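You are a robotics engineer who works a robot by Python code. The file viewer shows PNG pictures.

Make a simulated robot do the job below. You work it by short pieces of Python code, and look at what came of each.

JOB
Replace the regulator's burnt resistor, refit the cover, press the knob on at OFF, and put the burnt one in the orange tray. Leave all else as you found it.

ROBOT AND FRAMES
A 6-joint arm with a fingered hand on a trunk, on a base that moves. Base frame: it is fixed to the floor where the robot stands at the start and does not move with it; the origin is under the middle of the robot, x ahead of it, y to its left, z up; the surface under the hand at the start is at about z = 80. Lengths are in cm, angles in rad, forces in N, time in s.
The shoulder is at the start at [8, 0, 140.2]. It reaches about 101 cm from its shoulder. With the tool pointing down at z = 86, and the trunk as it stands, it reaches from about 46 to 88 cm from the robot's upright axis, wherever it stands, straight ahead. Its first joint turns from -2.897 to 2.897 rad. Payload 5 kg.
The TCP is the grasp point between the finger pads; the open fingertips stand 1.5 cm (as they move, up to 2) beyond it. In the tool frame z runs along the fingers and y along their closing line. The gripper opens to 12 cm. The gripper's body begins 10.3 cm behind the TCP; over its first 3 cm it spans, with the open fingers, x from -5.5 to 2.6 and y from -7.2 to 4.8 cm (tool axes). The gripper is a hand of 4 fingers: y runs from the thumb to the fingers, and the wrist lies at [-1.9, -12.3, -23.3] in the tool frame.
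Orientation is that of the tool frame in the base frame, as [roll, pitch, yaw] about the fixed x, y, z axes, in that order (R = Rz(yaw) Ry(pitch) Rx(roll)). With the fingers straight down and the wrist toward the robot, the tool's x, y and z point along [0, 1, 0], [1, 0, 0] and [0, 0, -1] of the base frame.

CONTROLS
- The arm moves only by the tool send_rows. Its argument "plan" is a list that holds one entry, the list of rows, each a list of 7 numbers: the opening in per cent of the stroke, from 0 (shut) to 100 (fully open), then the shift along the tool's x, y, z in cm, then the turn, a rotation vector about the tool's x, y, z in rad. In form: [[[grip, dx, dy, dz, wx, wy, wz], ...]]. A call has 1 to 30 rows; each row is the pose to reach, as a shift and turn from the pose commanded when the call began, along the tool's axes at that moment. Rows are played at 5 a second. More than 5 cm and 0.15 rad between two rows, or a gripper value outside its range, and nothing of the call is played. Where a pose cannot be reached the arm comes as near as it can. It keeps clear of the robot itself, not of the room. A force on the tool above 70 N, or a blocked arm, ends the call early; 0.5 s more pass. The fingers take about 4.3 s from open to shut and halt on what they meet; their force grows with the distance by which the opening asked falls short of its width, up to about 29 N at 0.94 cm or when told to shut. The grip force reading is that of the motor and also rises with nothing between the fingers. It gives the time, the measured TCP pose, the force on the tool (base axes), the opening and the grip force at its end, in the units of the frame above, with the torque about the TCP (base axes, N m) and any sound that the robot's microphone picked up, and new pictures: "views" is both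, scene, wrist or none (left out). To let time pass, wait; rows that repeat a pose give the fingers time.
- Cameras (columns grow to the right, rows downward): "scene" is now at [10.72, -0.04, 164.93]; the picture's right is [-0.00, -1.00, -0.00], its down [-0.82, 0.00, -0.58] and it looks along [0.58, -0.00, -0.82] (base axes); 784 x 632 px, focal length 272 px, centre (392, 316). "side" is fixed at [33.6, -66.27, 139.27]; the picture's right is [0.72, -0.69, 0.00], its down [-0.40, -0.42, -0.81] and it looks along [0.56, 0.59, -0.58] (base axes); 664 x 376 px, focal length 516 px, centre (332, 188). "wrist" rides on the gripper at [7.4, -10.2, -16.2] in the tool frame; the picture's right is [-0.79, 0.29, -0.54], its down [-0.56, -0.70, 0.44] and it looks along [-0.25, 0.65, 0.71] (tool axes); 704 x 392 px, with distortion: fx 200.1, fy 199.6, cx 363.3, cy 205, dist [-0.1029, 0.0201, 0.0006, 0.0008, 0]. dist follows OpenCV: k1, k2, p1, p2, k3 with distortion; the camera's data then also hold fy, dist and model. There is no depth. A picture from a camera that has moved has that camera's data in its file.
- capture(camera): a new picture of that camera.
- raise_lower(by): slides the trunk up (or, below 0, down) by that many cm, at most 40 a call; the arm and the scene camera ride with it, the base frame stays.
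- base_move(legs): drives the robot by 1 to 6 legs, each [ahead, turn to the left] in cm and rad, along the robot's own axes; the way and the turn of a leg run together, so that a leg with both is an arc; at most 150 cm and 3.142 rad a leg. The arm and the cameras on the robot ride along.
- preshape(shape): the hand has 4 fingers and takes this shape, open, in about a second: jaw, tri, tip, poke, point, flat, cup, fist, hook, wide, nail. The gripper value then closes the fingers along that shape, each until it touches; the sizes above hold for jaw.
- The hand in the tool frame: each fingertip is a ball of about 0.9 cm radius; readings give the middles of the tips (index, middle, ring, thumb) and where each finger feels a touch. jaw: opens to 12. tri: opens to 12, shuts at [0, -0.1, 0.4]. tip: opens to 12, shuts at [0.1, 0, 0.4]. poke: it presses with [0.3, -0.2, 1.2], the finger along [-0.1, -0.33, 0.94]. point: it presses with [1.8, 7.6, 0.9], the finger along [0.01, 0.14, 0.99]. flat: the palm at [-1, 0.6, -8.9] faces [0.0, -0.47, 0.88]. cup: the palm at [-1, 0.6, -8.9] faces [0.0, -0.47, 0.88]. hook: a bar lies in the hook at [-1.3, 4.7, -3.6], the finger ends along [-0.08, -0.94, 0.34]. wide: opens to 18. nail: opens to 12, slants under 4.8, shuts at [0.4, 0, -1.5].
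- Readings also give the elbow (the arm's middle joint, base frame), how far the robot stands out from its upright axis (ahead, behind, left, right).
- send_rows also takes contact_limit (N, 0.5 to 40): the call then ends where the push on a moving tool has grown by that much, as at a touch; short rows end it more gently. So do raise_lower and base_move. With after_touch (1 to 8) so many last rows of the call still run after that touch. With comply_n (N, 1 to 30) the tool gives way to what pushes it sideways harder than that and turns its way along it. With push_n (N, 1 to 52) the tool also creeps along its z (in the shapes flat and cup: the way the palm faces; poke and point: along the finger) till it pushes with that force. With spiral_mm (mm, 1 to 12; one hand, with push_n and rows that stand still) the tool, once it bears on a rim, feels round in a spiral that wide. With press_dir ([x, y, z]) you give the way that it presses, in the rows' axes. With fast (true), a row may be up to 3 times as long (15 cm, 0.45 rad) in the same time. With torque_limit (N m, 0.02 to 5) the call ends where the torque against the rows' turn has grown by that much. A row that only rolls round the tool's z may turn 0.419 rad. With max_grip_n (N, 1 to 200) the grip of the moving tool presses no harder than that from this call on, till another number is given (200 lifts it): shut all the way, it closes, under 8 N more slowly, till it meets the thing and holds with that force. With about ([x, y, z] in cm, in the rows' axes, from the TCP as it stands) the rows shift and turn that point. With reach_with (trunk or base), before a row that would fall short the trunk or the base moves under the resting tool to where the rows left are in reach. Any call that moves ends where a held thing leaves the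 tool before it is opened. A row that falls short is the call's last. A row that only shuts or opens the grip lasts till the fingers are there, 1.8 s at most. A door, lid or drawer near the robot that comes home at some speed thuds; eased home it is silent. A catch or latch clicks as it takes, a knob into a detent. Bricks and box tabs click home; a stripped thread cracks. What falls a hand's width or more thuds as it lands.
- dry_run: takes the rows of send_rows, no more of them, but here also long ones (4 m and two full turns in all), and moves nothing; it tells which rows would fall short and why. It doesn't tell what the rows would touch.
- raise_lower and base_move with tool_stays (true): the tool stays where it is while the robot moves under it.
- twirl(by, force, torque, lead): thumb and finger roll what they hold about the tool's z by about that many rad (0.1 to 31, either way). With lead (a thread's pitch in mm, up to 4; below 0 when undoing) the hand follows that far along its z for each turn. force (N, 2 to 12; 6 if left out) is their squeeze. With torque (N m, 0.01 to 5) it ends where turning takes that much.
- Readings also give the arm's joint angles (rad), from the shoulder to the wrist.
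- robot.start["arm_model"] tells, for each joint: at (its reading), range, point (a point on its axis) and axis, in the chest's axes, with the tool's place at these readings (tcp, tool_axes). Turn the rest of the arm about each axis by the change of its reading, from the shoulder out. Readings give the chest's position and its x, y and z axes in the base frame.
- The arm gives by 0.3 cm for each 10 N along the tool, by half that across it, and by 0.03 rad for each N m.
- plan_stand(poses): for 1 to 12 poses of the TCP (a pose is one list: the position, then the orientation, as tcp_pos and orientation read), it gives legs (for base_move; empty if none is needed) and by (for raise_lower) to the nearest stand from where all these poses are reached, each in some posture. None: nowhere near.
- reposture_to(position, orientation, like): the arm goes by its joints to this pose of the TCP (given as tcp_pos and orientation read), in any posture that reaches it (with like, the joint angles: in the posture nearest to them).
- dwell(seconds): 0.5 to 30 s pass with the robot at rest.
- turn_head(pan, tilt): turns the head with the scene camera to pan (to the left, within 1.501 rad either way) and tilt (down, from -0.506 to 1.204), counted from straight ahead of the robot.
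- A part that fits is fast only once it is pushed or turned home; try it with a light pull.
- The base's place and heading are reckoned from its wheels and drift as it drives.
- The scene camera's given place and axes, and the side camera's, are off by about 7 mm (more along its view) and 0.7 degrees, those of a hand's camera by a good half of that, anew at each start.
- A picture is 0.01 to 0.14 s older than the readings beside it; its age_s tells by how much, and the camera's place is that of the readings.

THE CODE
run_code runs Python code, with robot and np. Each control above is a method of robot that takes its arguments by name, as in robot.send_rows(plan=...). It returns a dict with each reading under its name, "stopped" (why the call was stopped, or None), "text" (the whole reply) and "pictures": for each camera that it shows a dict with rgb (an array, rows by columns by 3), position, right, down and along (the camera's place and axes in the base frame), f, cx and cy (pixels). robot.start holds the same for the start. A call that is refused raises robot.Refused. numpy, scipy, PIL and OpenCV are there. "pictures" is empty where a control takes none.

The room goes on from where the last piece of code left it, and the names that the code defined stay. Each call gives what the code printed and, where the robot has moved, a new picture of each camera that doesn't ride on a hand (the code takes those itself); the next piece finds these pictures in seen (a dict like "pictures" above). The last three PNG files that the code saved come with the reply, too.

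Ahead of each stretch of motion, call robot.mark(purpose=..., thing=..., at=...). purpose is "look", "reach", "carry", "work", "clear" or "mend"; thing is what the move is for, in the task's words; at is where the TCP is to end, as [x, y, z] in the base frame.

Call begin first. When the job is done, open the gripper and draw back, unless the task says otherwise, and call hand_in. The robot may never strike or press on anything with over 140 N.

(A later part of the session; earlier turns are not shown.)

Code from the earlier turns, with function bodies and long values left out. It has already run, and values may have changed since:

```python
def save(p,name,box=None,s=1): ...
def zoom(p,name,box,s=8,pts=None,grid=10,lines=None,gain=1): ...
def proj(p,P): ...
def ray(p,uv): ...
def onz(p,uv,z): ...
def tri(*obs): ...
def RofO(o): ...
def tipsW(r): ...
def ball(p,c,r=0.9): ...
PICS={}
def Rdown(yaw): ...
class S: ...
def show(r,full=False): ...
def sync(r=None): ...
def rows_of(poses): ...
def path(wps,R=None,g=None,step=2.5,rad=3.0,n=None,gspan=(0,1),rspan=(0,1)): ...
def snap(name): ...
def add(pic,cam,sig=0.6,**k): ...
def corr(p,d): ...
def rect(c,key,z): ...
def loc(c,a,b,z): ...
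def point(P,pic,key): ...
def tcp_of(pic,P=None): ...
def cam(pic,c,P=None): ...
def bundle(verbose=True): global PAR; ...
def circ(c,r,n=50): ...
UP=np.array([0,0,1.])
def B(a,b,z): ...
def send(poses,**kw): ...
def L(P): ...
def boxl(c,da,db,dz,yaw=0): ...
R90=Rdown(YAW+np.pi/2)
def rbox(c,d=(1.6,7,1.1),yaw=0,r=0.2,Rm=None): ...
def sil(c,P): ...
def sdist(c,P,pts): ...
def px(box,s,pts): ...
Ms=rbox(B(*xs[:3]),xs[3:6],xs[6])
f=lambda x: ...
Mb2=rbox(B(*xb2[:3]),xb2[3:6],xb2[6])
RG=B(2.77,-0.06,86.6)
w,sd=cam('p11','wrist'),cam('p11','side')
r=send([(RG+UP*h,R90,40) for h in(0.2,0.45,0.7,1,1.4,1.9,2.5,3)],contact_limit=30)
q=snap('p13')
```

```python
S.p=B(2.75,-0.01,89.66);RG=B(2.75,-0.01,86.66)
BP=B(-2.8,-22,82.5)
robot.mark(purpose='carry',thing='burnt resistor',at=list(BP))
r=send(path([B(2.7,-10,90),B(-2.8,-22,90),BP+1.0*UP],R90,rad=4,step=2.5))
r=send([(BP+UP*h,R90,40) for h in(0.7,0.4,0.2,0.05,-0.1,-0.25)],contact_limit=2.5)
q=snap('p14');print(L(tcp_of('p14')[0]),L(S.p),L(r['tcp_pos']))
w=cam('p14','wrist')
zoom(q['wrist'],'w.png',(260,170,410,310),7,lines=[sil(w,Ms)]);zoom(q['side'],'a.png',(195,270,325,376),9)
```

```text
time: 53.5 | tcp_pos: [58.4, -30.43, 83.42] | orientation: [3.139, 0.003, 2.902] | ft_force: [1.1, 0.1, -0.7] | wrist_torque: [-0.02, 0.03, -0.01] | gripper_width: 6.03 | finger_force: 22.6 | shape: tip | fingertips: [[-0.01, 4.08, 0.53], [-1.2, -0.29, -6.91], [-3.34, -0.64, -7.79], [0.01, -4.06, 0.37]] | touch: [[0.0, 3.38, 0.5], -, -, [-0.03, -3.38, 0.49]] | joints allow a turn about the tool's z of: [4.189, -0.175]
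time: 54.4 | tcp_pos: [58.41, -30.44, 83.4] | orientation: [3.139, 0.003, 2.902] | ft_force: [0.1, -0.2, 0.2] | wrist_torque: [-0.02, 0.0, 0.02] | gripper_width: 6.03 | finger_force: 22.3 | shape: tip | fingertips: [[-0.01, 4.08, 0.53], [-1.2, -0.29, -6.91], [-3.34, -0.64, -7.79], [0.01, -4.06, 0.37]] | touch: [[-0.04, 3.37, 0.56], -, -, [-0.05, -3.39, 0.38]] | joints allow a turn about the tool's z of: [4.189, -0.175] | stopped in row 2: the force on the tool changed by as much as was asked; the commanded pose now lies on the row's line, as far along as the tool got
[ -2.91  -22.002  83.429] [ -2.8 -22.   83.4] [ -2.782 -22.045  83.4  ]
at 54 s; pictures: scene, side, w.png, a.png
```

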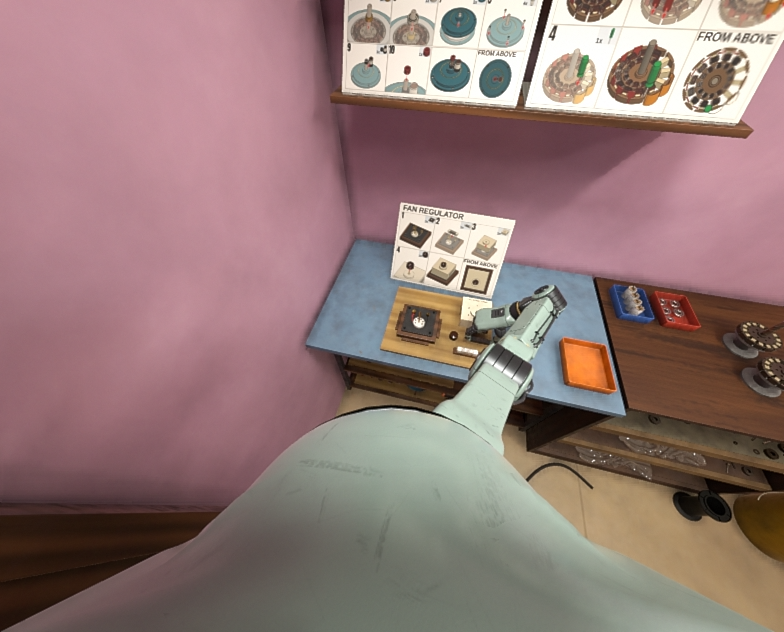

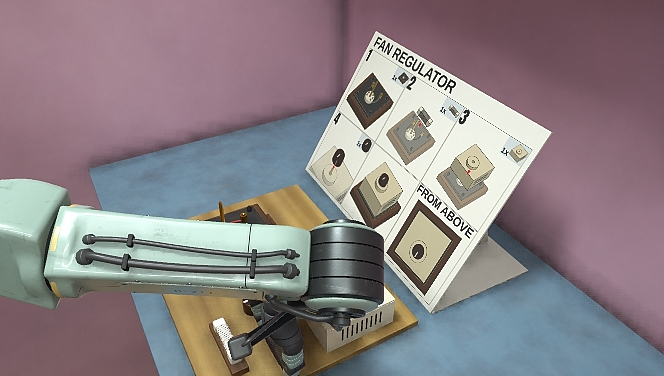

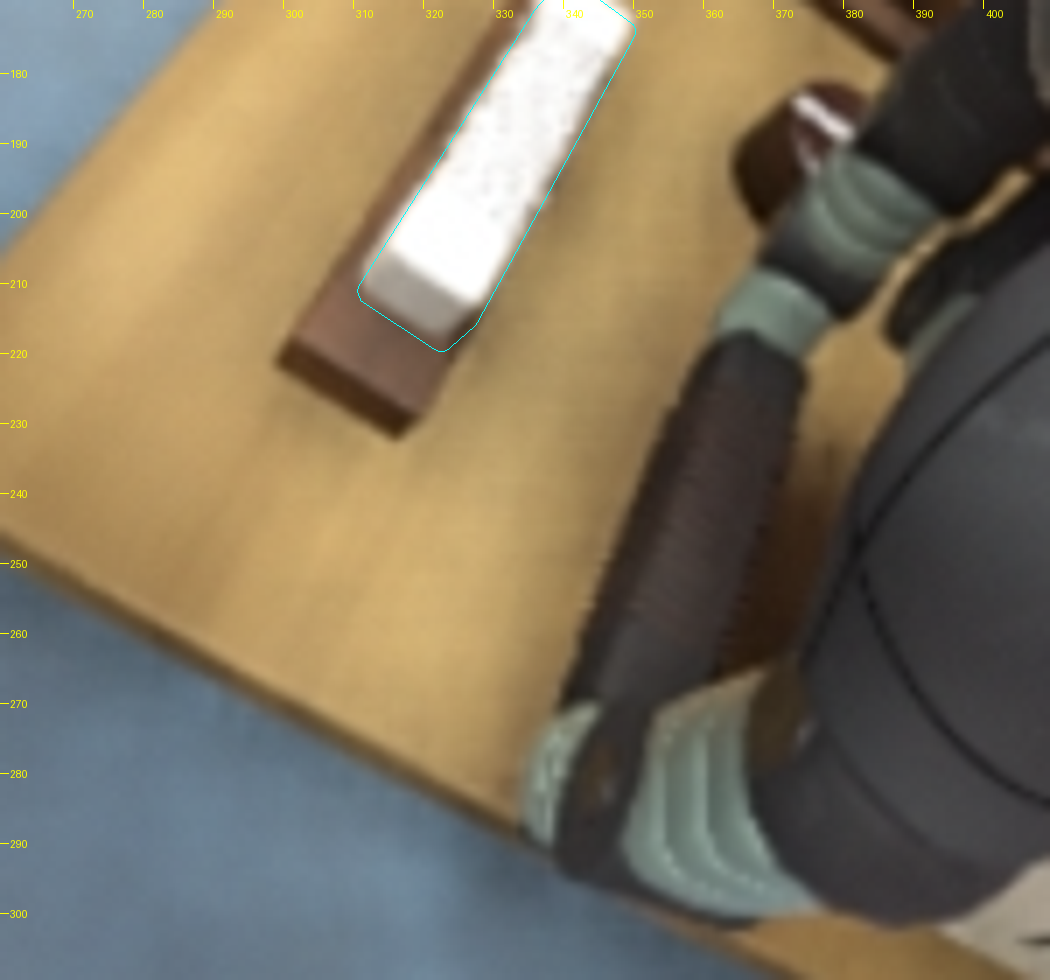

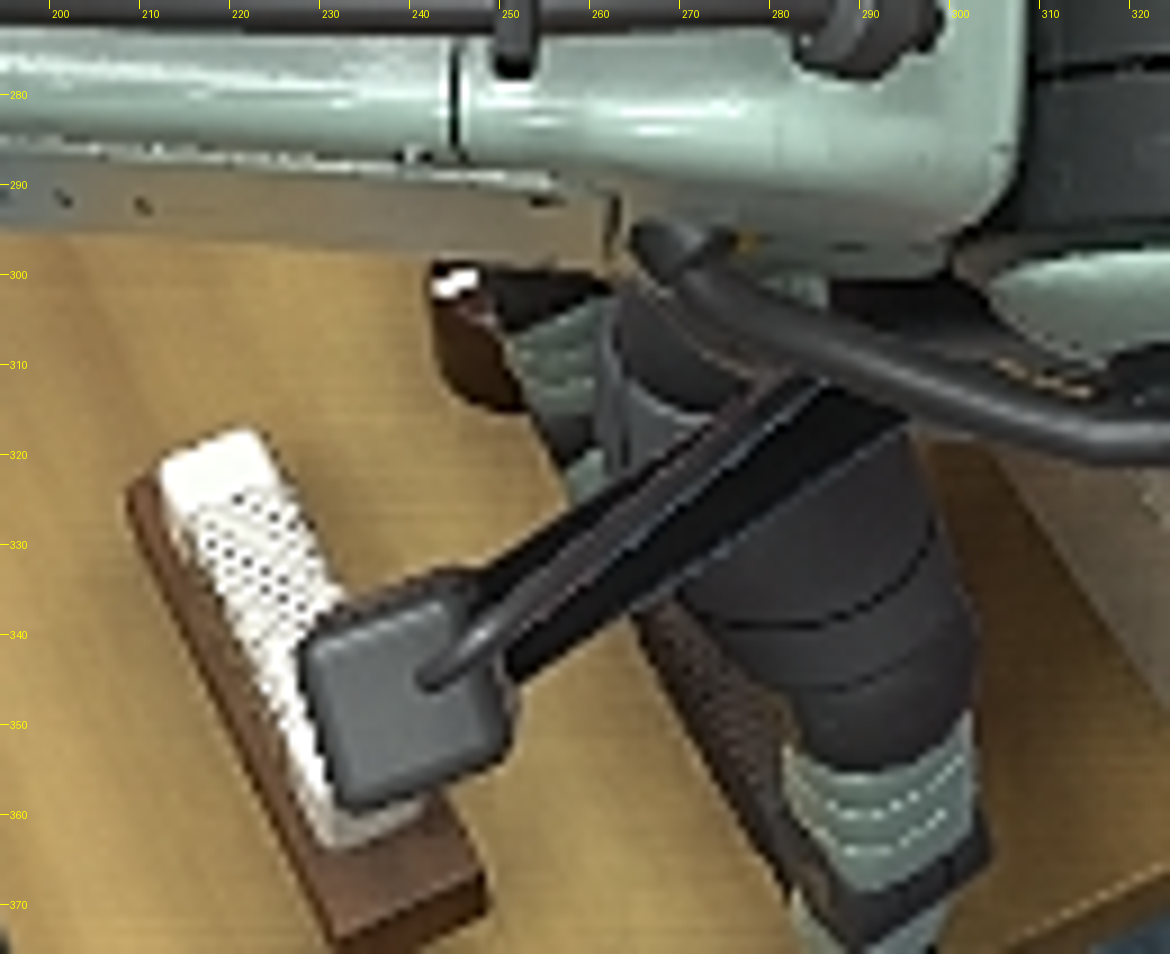

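```python
r=send([(BP+UP*h,R90,40) for h in(0.55,0.3,0.1,-0.05)],contact_limit=4)
q=snap('p15');print(L(tcp_of('p15')[0]),L(S.p),L(r['tcp_pos']),r['joint angles'])
w=cam('p15','wrist')
zoom(q['wrist'],'w.png',(290,140,410,310),7,gain=0.7,lines=[sil(w,Ms)])
```

```text
time: 55.4 | tcp_pos: [58.42, -30.47, 83.4] | orientation: [3.139, 0.003, 2.902] | ft_force: [0.3, -0.4, 0.2] | wrist_torque: [0.02, 0.01, 0.0] | gripper_width: 6.02 | finger_force: 22.1 | shape: tip | fingertips: [[-0.01, 4.08, 0.53], [-1.2, -0.29, -6.91], [-3.34, -0.64, -7.79], [0.01, -4.06, 0.37]] | touch: [[0.02, 3.43, 0.56], -, -, [-0.03, -3.48, 0.37]] | joints allow a turn about the tool's z of: [4.189, -0.175] | stopped in row 2: the force on the tool changed by as much as was asked; the commanded pose now lies on the row's line, as far along as the tool got
[ -2.895 -22.019  83.429] [ -2.8 -22.   83.4] [ -2.766 -22.072  83.4  ] [0.716, 0.812, 0.0, 0.63, 0.576, -1.742, -2.035]
at 55 s; pictures: scene, side, w.png
```

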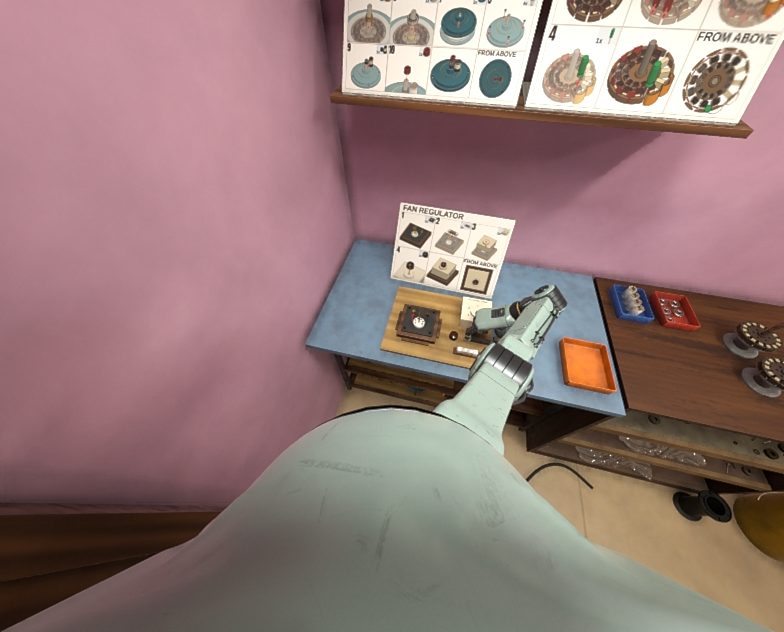

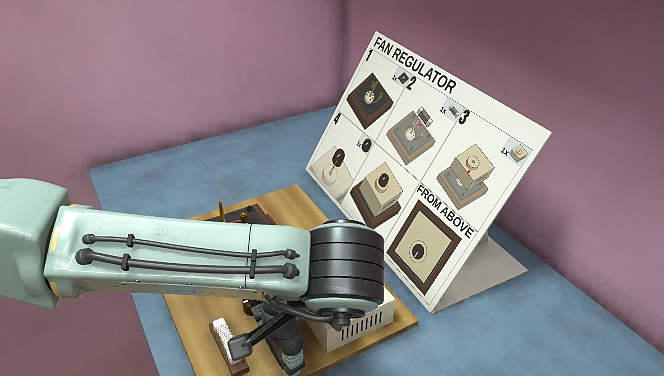

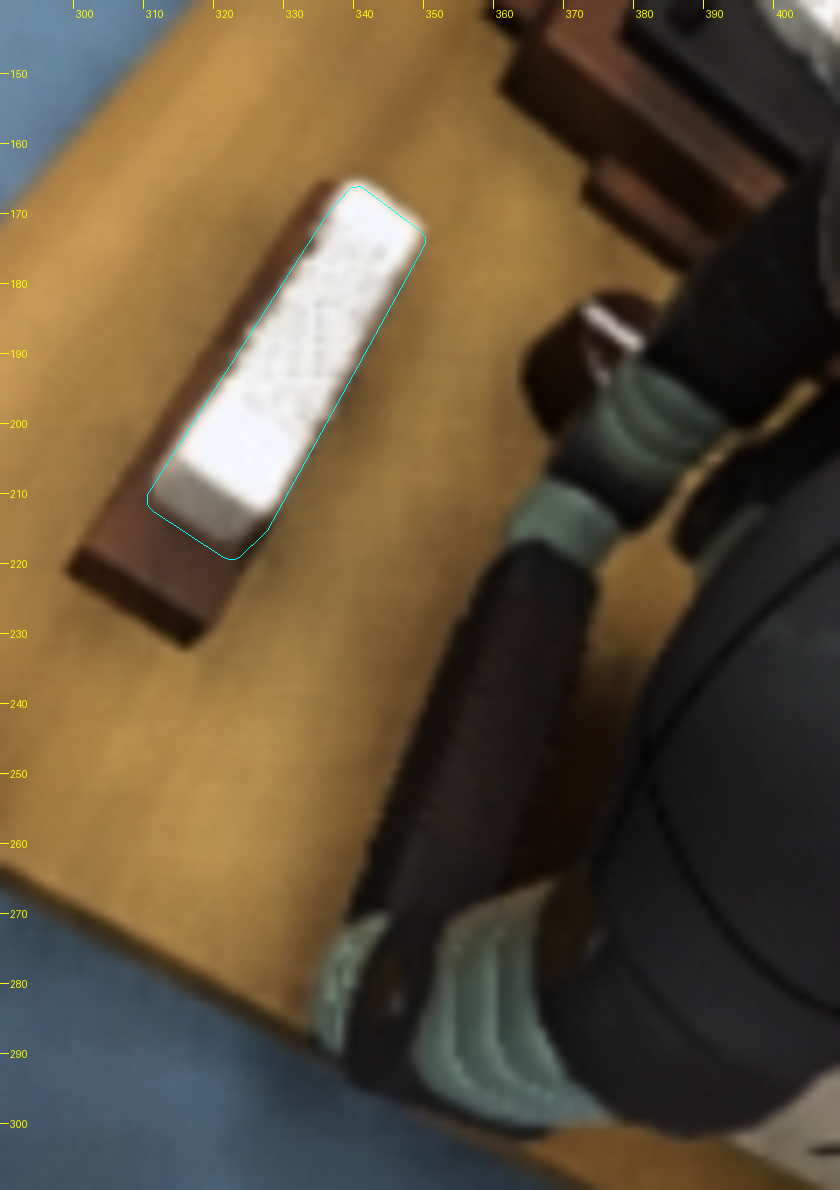

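```python
th=np.radians([2,10,20,30,40,48,54])
ps=[B(-2.8+1.8*np.sin(t),-22,83.32-1.8*(1-np.cos(t))) for t in th]
robot.mark(purpose='carry',thing='burnt resistor',at=list(ps[-1]))
r=send([(p,R90,40) for p in ps],contact_limit=9,max_grip_n=4)
q=snap('p16');print(L(tcp_of('p16')[0]),L(S.p),L(r['tcp_pos']),r['joint angles'])
w=cam('p16','wrist')
zoom(q['wrist'],'w.png',(280,140,410,310),7,gain=1.2,lines=[sil(w,Ms)]);zoom(q['side'],'a.png',(195,270,325,376),9)
```

```text
time: 57.2 | tcp_pos: [59.93, -30.74, 82.76] | orientation: [3.137, 0.003, 2.902] | ft_force: [0.7, -0.7, 2.9] | wrist_torque: [0.08, 0.01, 0.03] | gripper_width: 6.15 | finger_force: 4.4 | shape: tip | fingertips: [[-0.05, 3.89, 0.49], [-1.22, -0.42, -6.64], [-3.3, -0.61, -7.47], [0.17, -4.17, 0.41]] | touch: [[0.19, 3.73, 0.86], -, -, [0.03, -3.36, 0.5]] | joints allow a turn about the tool's z of: [4.014, 0.0]
[ -1.303 -22.107  82.699] [ -1.344 -22.     82.578] [ -1.234 -21.981  82.76 ] [0.705, 0.948, 0.0, 0.325, 0.571, -1.597, -2.119]
at 57 s; pictures: scene, side, w.png, a.png
```

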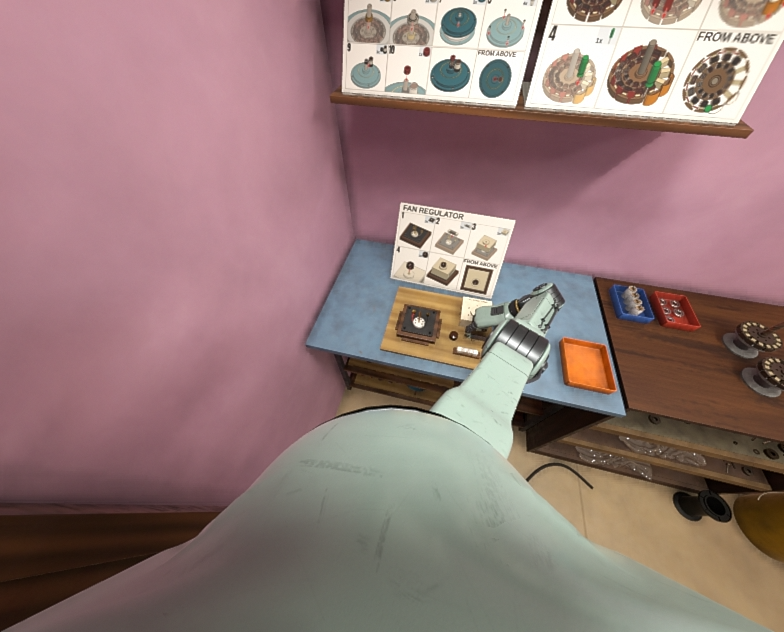

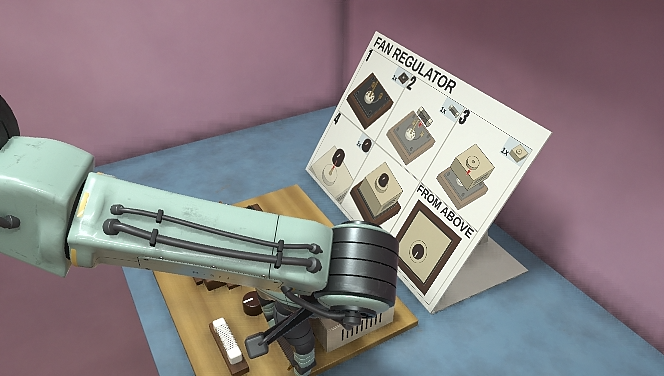

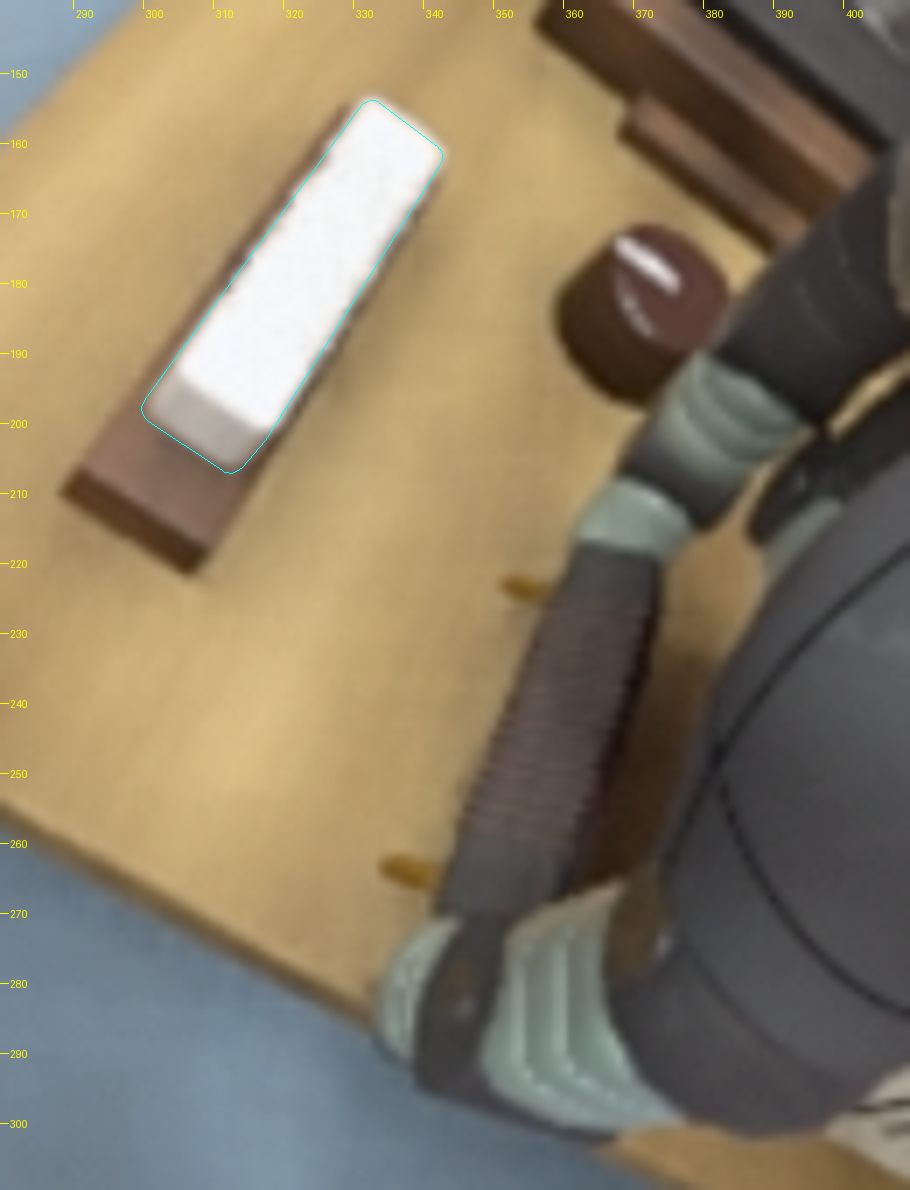

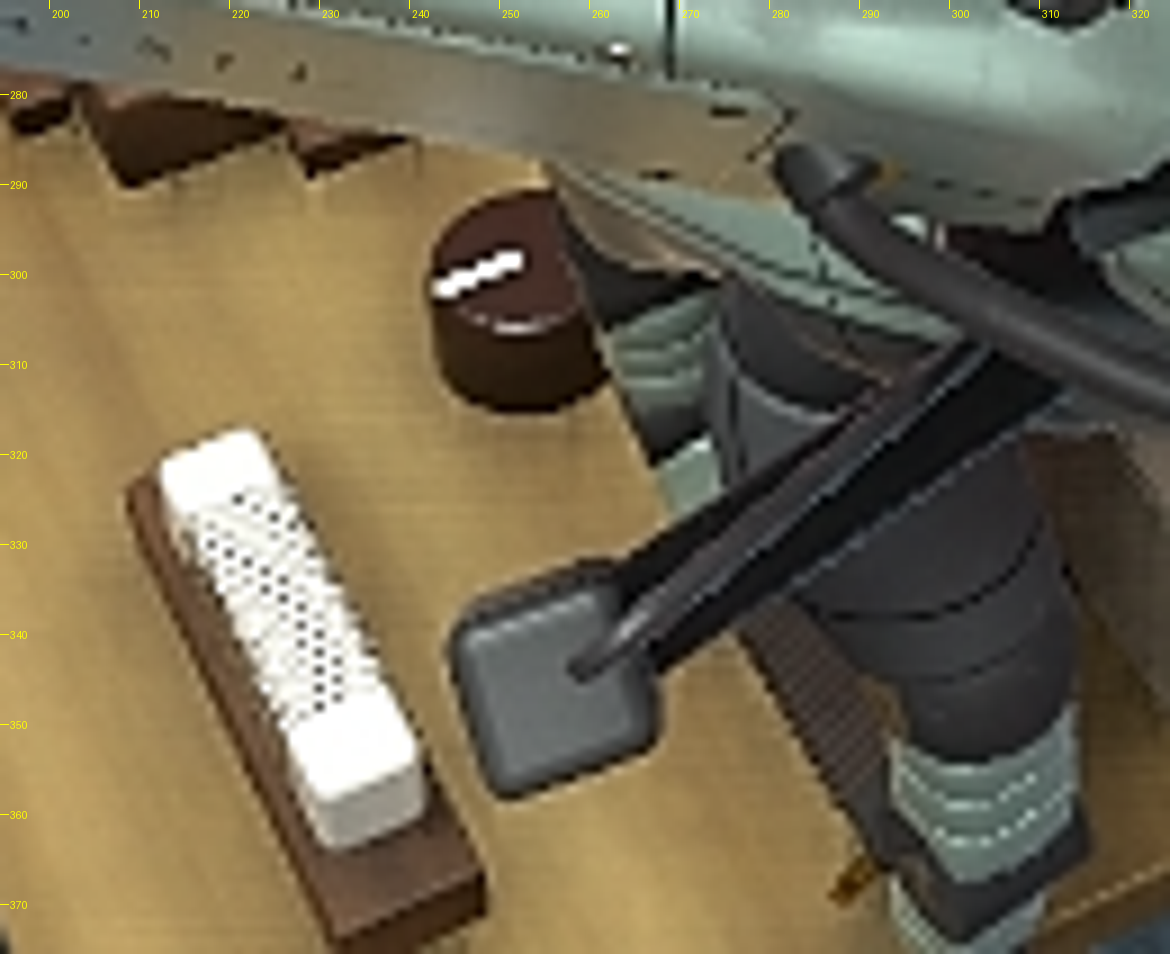

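```python
robot.mark(purpose='clear',thing='burnt resistor',at=list(S.p))
p=S.p+0.1*UP
r=send([(p,R90,70)])
SG=B(-8.07,-18.05,83.66)
robot.mark(purpose='reach',thing='spare resistor',at=list(SG))
r=send(path([B(-1.6,-22,87),B(-8.07,-18.05,87),SG+2.1*UP],R90,70,rad=2,step=2))
q=snap('p17');print(L(tcp_of('p17')[0]),L(S.p),L(r['tcp_pos']),r['joint angles'])
w=cam('p17','wrist')
zoom(q['wrist'],'w.png',(300,190,410,310),9,gain=1,lines=[sil(w,Ms)]);zoom(q['side'],'a.png',(195,270,325,376),9)
```

```text
time: 57.9 | tcp_pos: [59.78, -30.8, 82.7] | orientation: [3.137, 0.003, 2.902] | ft_force: [-0.2, -0.3, 0.0] | wrist_torque: [0.01, 0.0, 0.0] | gripper_width: 6.41 | finger_force: 0.0 | shape: tip | fingertips: [[0.03, 4.03, 0.53], [-1.22, -0.42, -6.64], [-3.3, -0.61, -7.47], [-0.01, -4.3, 0.42]] | touch: [[0.2, 3.9, 0.99], -, -, [0.01, -3.31, 0.36]] | joints allow a turn about the tool's z of: [4.014, 0.0]
time: 60.1 | tcp_pos: [54.27, -25.33, 85.75] | orientation: [3.139, 0.003, 2.902] | ft_force: [-0.7, 0.3, 0.0] | wrist_torque: [0.0, 0.01, 0.01] | gripper_width: 8.53 | finger_force: 0.0 | shape: tip | fingertips: [[-0.01, 5.07, 0.43], [-1.17, -0.4, -5.57], [-3.32, -0.9, -6.5], [-0.04, -5.26, 0.39]] | joints allow a turn about the tool's z of: [3.491, 0.0]
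[ -8.098 -18.058  85.769] [ -8.07 -18.05  85.76] [ -8.004 -18.048  85.75 ] [0.696, 0.552, 0.0, 1.176, 0.628, -1.967, -1.85]
at 60 s; pictures: scene, side, w.png, a.png
```

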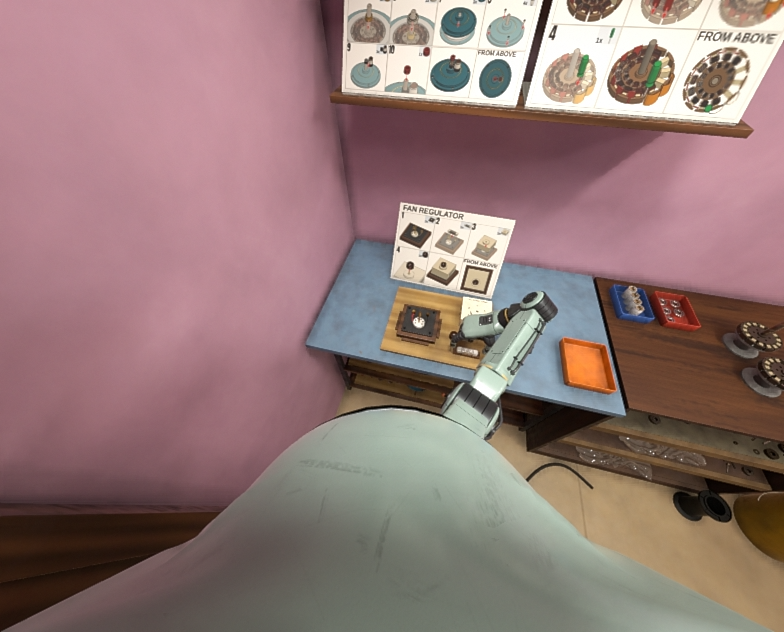

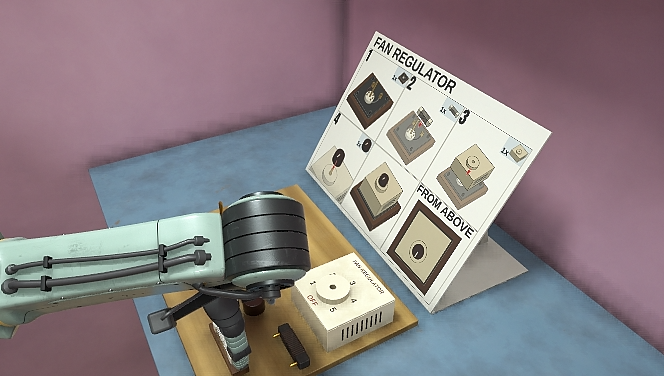

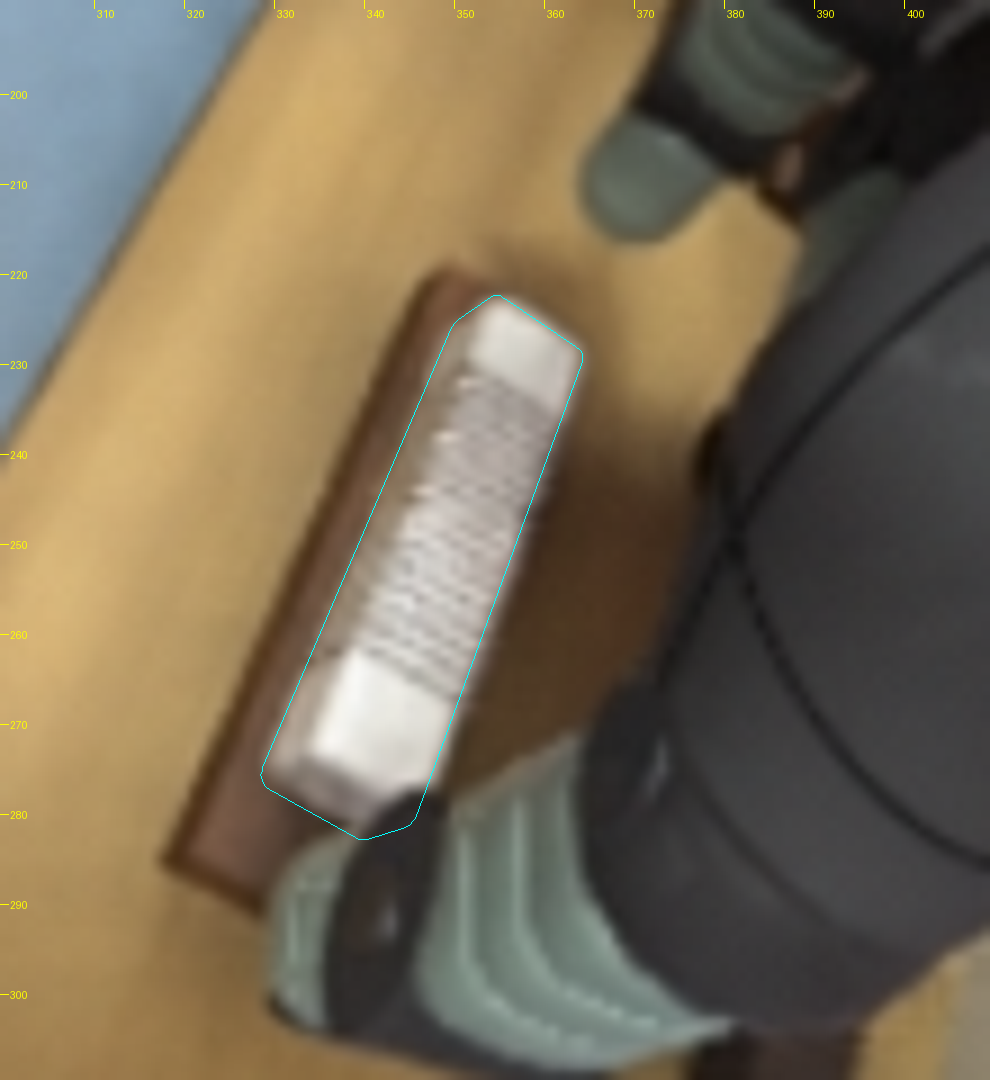

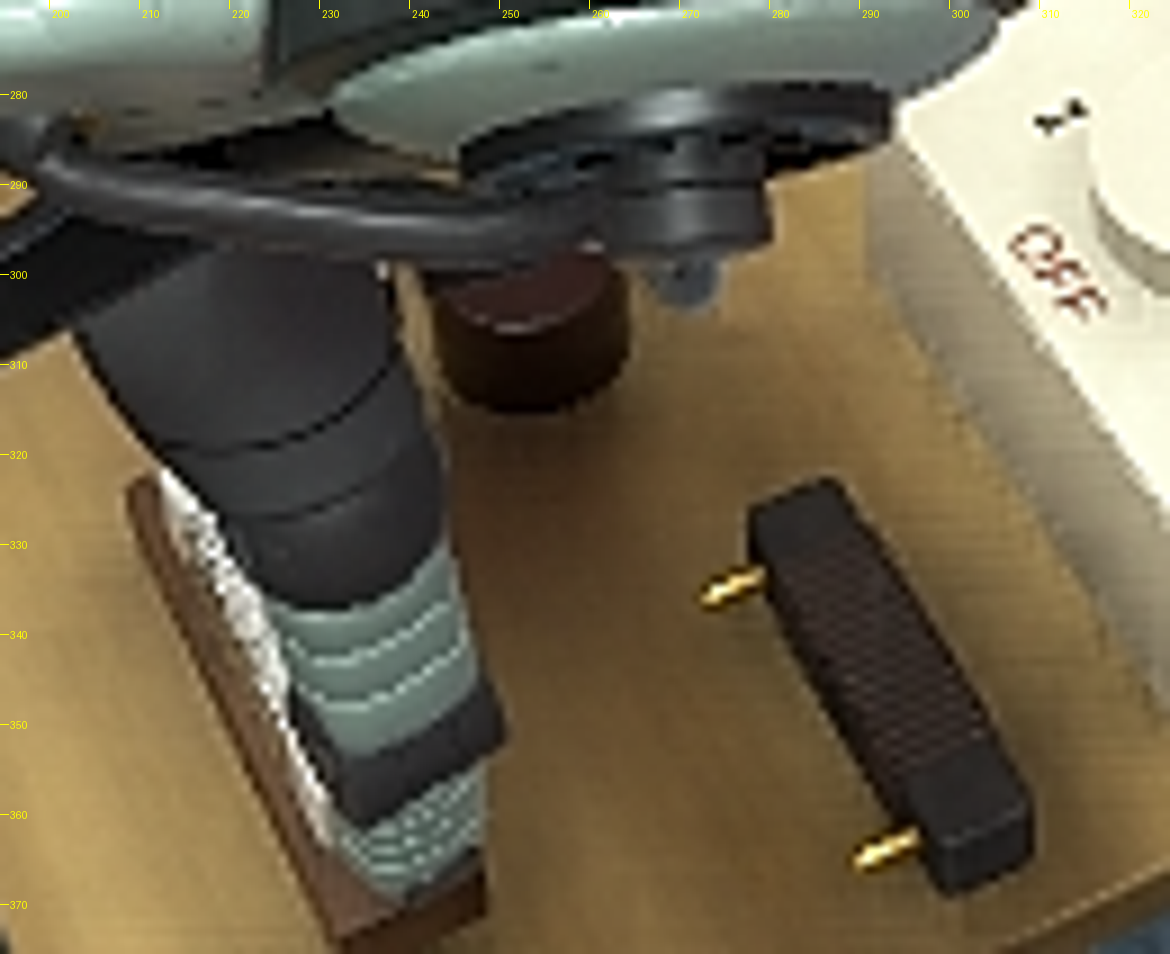

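```python
SG=B(-8.05,-18.05,83.7)
r=send(path([SG],R90,68,n=3),contact_limit=5,max_grip_n=22)
print(L(S.p))
p=S.p.copy()
r=send([(p,R90,58),(p,R90,40),(p,R90,40)],max_grip_n=22)
q=snap('p18');print(L(tcp_of('p18')[0]),L(S.p),L(r['tcp_pos']),r['joint angles'])
ref=[sil(cam('p12','wrist'),Mb2)]
zoom(q['wrist'],'w.png',(320,200,395,300),11,gain=1,lines=ref);zoom(PICS['p13']['wrist'],'a.png',(320,200,395,300),11,gain=1.6,lines=ref)
```

```text
time: 61.3 | tcp_pos: [54.35, -25.41, 83.73] | orientation: [3.139, 0.003, 2.902] | ft_force: [0.1, 0.7, -0.3] | wrist_torque: [-0.02, -0.02, 0.0] | gripper_width: 8.32 | finger_force: 0.1 | shape: tip | fingertips: [[0.04, 4.9, 0.51], [-1.2, -0.4, -5.45], [-3.29, -0.8, -6.45], [-0.01, -5.15, 0.4]] | joints allow a turn about the tool's z of: [3.665, -0.349]
[ -8.05 -18.05  83.7 ]
time: 63.2 | tcp_pos: [54.28, -25.27, 83.76] | orientation: [3.133, 0.002, 2.905] | ft_force: [0.3, 2.5, 1.7] | mean force: [0.09, 1.28, 0.81] | wrist_torque: [0.12, -0.01, 0.01] | gripper_width: 6.26 | finger_force: 13.0 | shape: tip | fingertips: [[-0.07, 3.97, 0.53], [-1.18, -0.38, -6.27], [-3.29, -0.66, -7.23], [-0.02, -4.2, 0.42]] | touch: [[0.03, 3.68, 0.68], -, -, [0.07, -3.38, 0.41]] | joints allow a turn about the tool's z of: [3.665, -0.349]
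[ -8.034 -17.933  83.713] [ -8.05 -18.05  83.7 ] [ -8.009 -17.987  83.76 ] [0.698, 0.555, 0.0, 1.112, 0.618, -1.922, -1.888]
at 63 s; pictures: scene, side, w.png, a.png
```

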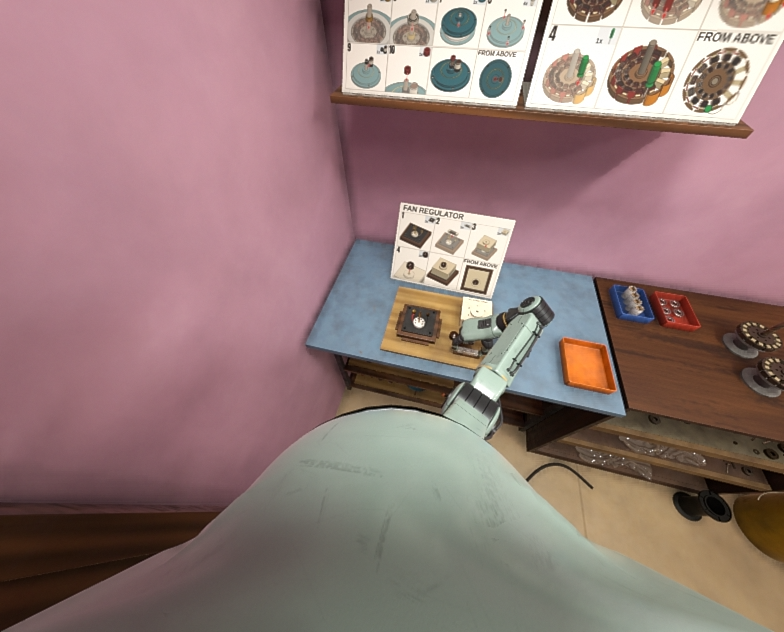

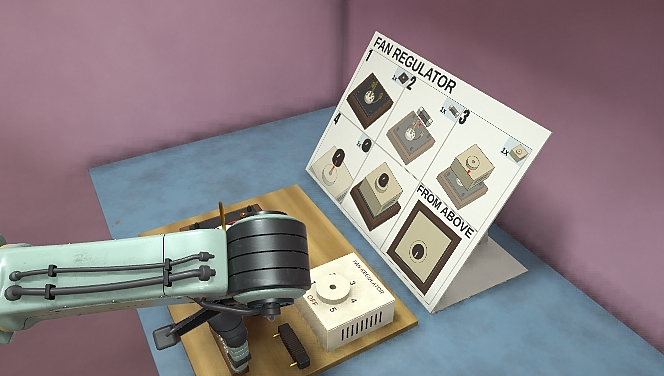

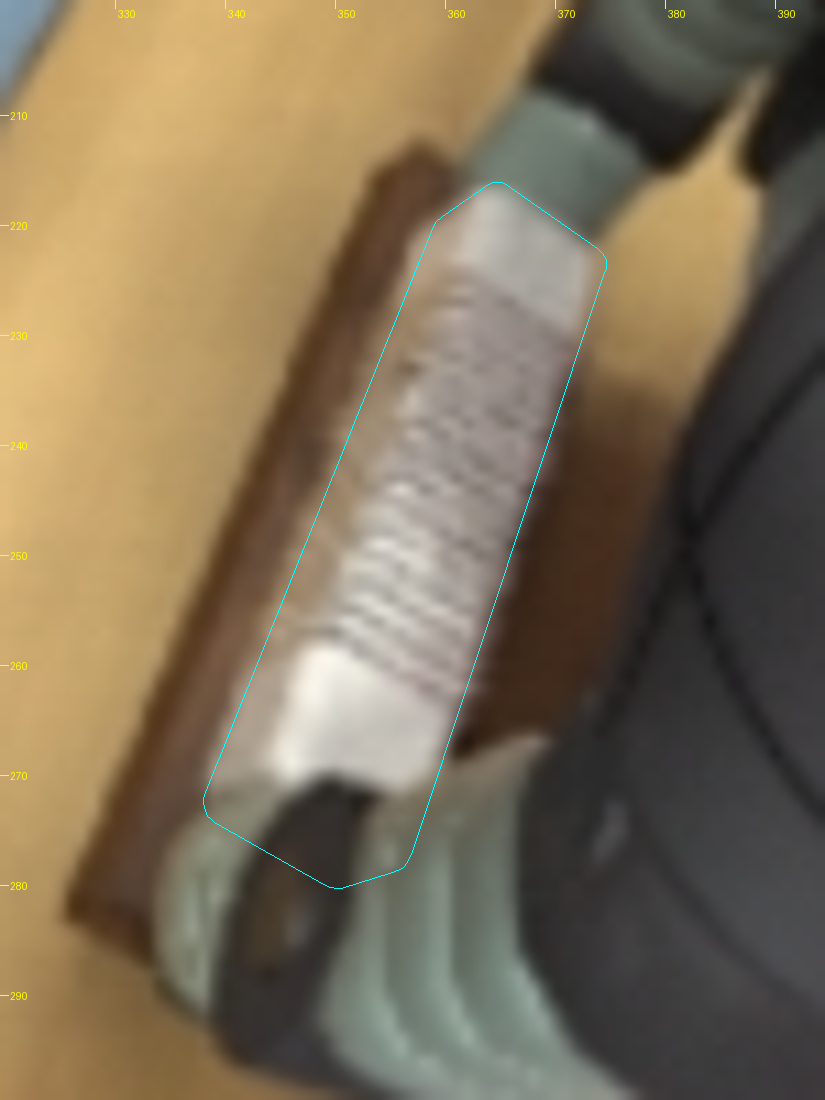

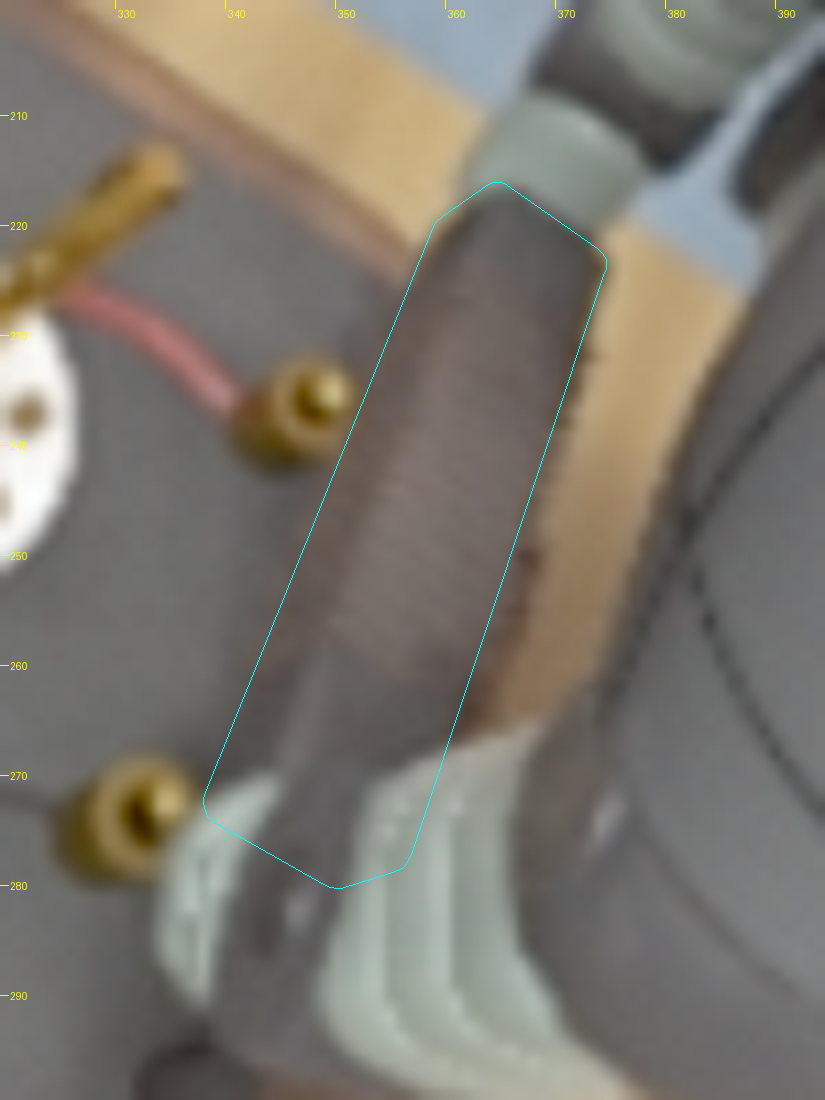

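```python
robot.mark(purpose='carry',thing='spare resistor',at=list(RG))
p=S.p.copy()
r=send([(p+UP*h,R90,40) for h in(0.15,0.45,0.9,1.5,2.1)],contact_limit=15)
q=snap('p19')
zoom(q['wrist'],'b.png',(300,190,410,310),9,lines=ref)
if not r['stopped'] and r['gripper_width']>5.7:
    pl=path([B(2.75,-12,89.7),RG+3*UP],R90,rad=4,step=2.2)
    d=robot.dry_run(plan=[rows_of(pl)])['text'];print(d)
    if d.startswith('every'):
        r=send(pl)
        q=snap('p20');print(L(tcp_of('p20')[0]),L(S.p),L(r['tcp_pos']),r['joint angles'],PICS['p13']['r']['joint angles'])
        zoom(q['wrist'],'w.png',(320,200,395,300),11,gain=1,lines=ref);zoom(q['side'],'a.png',(205,175,295,260),12,gain=1.3)
```

```text
time: 64.7 | tcp_pos: [54.27, -25.44, 85.84] | orientation: [3.141, 0.002, 2.902] | ft_force: [0.0, -0.6, 0.9] | wrist_torque: [-0.02, 0.0, 0.03] | gripper_width: 6.03 | finger_force: 22.3 | shape: tip | fingertips: [[-0.07, 3.91, 0.47], [-1.07, -0.34, -6.87], [-3.19, -0.47, -7.73], [-0.02, -4.2, 0.42]] | touch: [[0.05, 3.34, 0.53], -, -, [0.07, -3.47, 0.36]] | joints allow a turn about the tool's z of: [3.491, 0.0]
every row is in reach
fingertips at the last pose, as now bent (base frame): [[69.8, -6.5, 89.2], [69.9, -10.9, 96.6], [72.0, -11.6, 97.4], [68.0, -14.4, 89.3]]
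time: 68.0 | tcp_pos: [68.91, -10.36, 89.66] | orientation: [-3.141, 0.002, 2.902] | ft_force: [-0.1, -0.1, -0.2] | wrist_torque: [0.0, -0.02, 0.01] | gripper_width: 6.03 | finger_force: 21.8 | shape: tip | fingertips: [[-0.07, 3.91, 0.47], [-1.0, -0.15, -6.82], [-3.37, -0.47, -7.79], [-0.02, -4.2, 0.42]] | touch: [[0.01, 3.25, 0.53], -, -, [0.04, -3.52, 0.45]] | joints allow a turn about the tool's z of: [3.84, -0.524]
[ 2.745 -0.001 89.639] [ 2.75 -0.01 89.66] [ 2.721 -0.064 89.66 ] [0.363, 0.723, 0.0, 0.984, 0.653, -1.752, -1.588] [0.363, 0.723, 0.0, 0.983, 0.654, -1.751, -1.588]
at 68 s; pictures: scene, side, b.png, w.png, a.png
```

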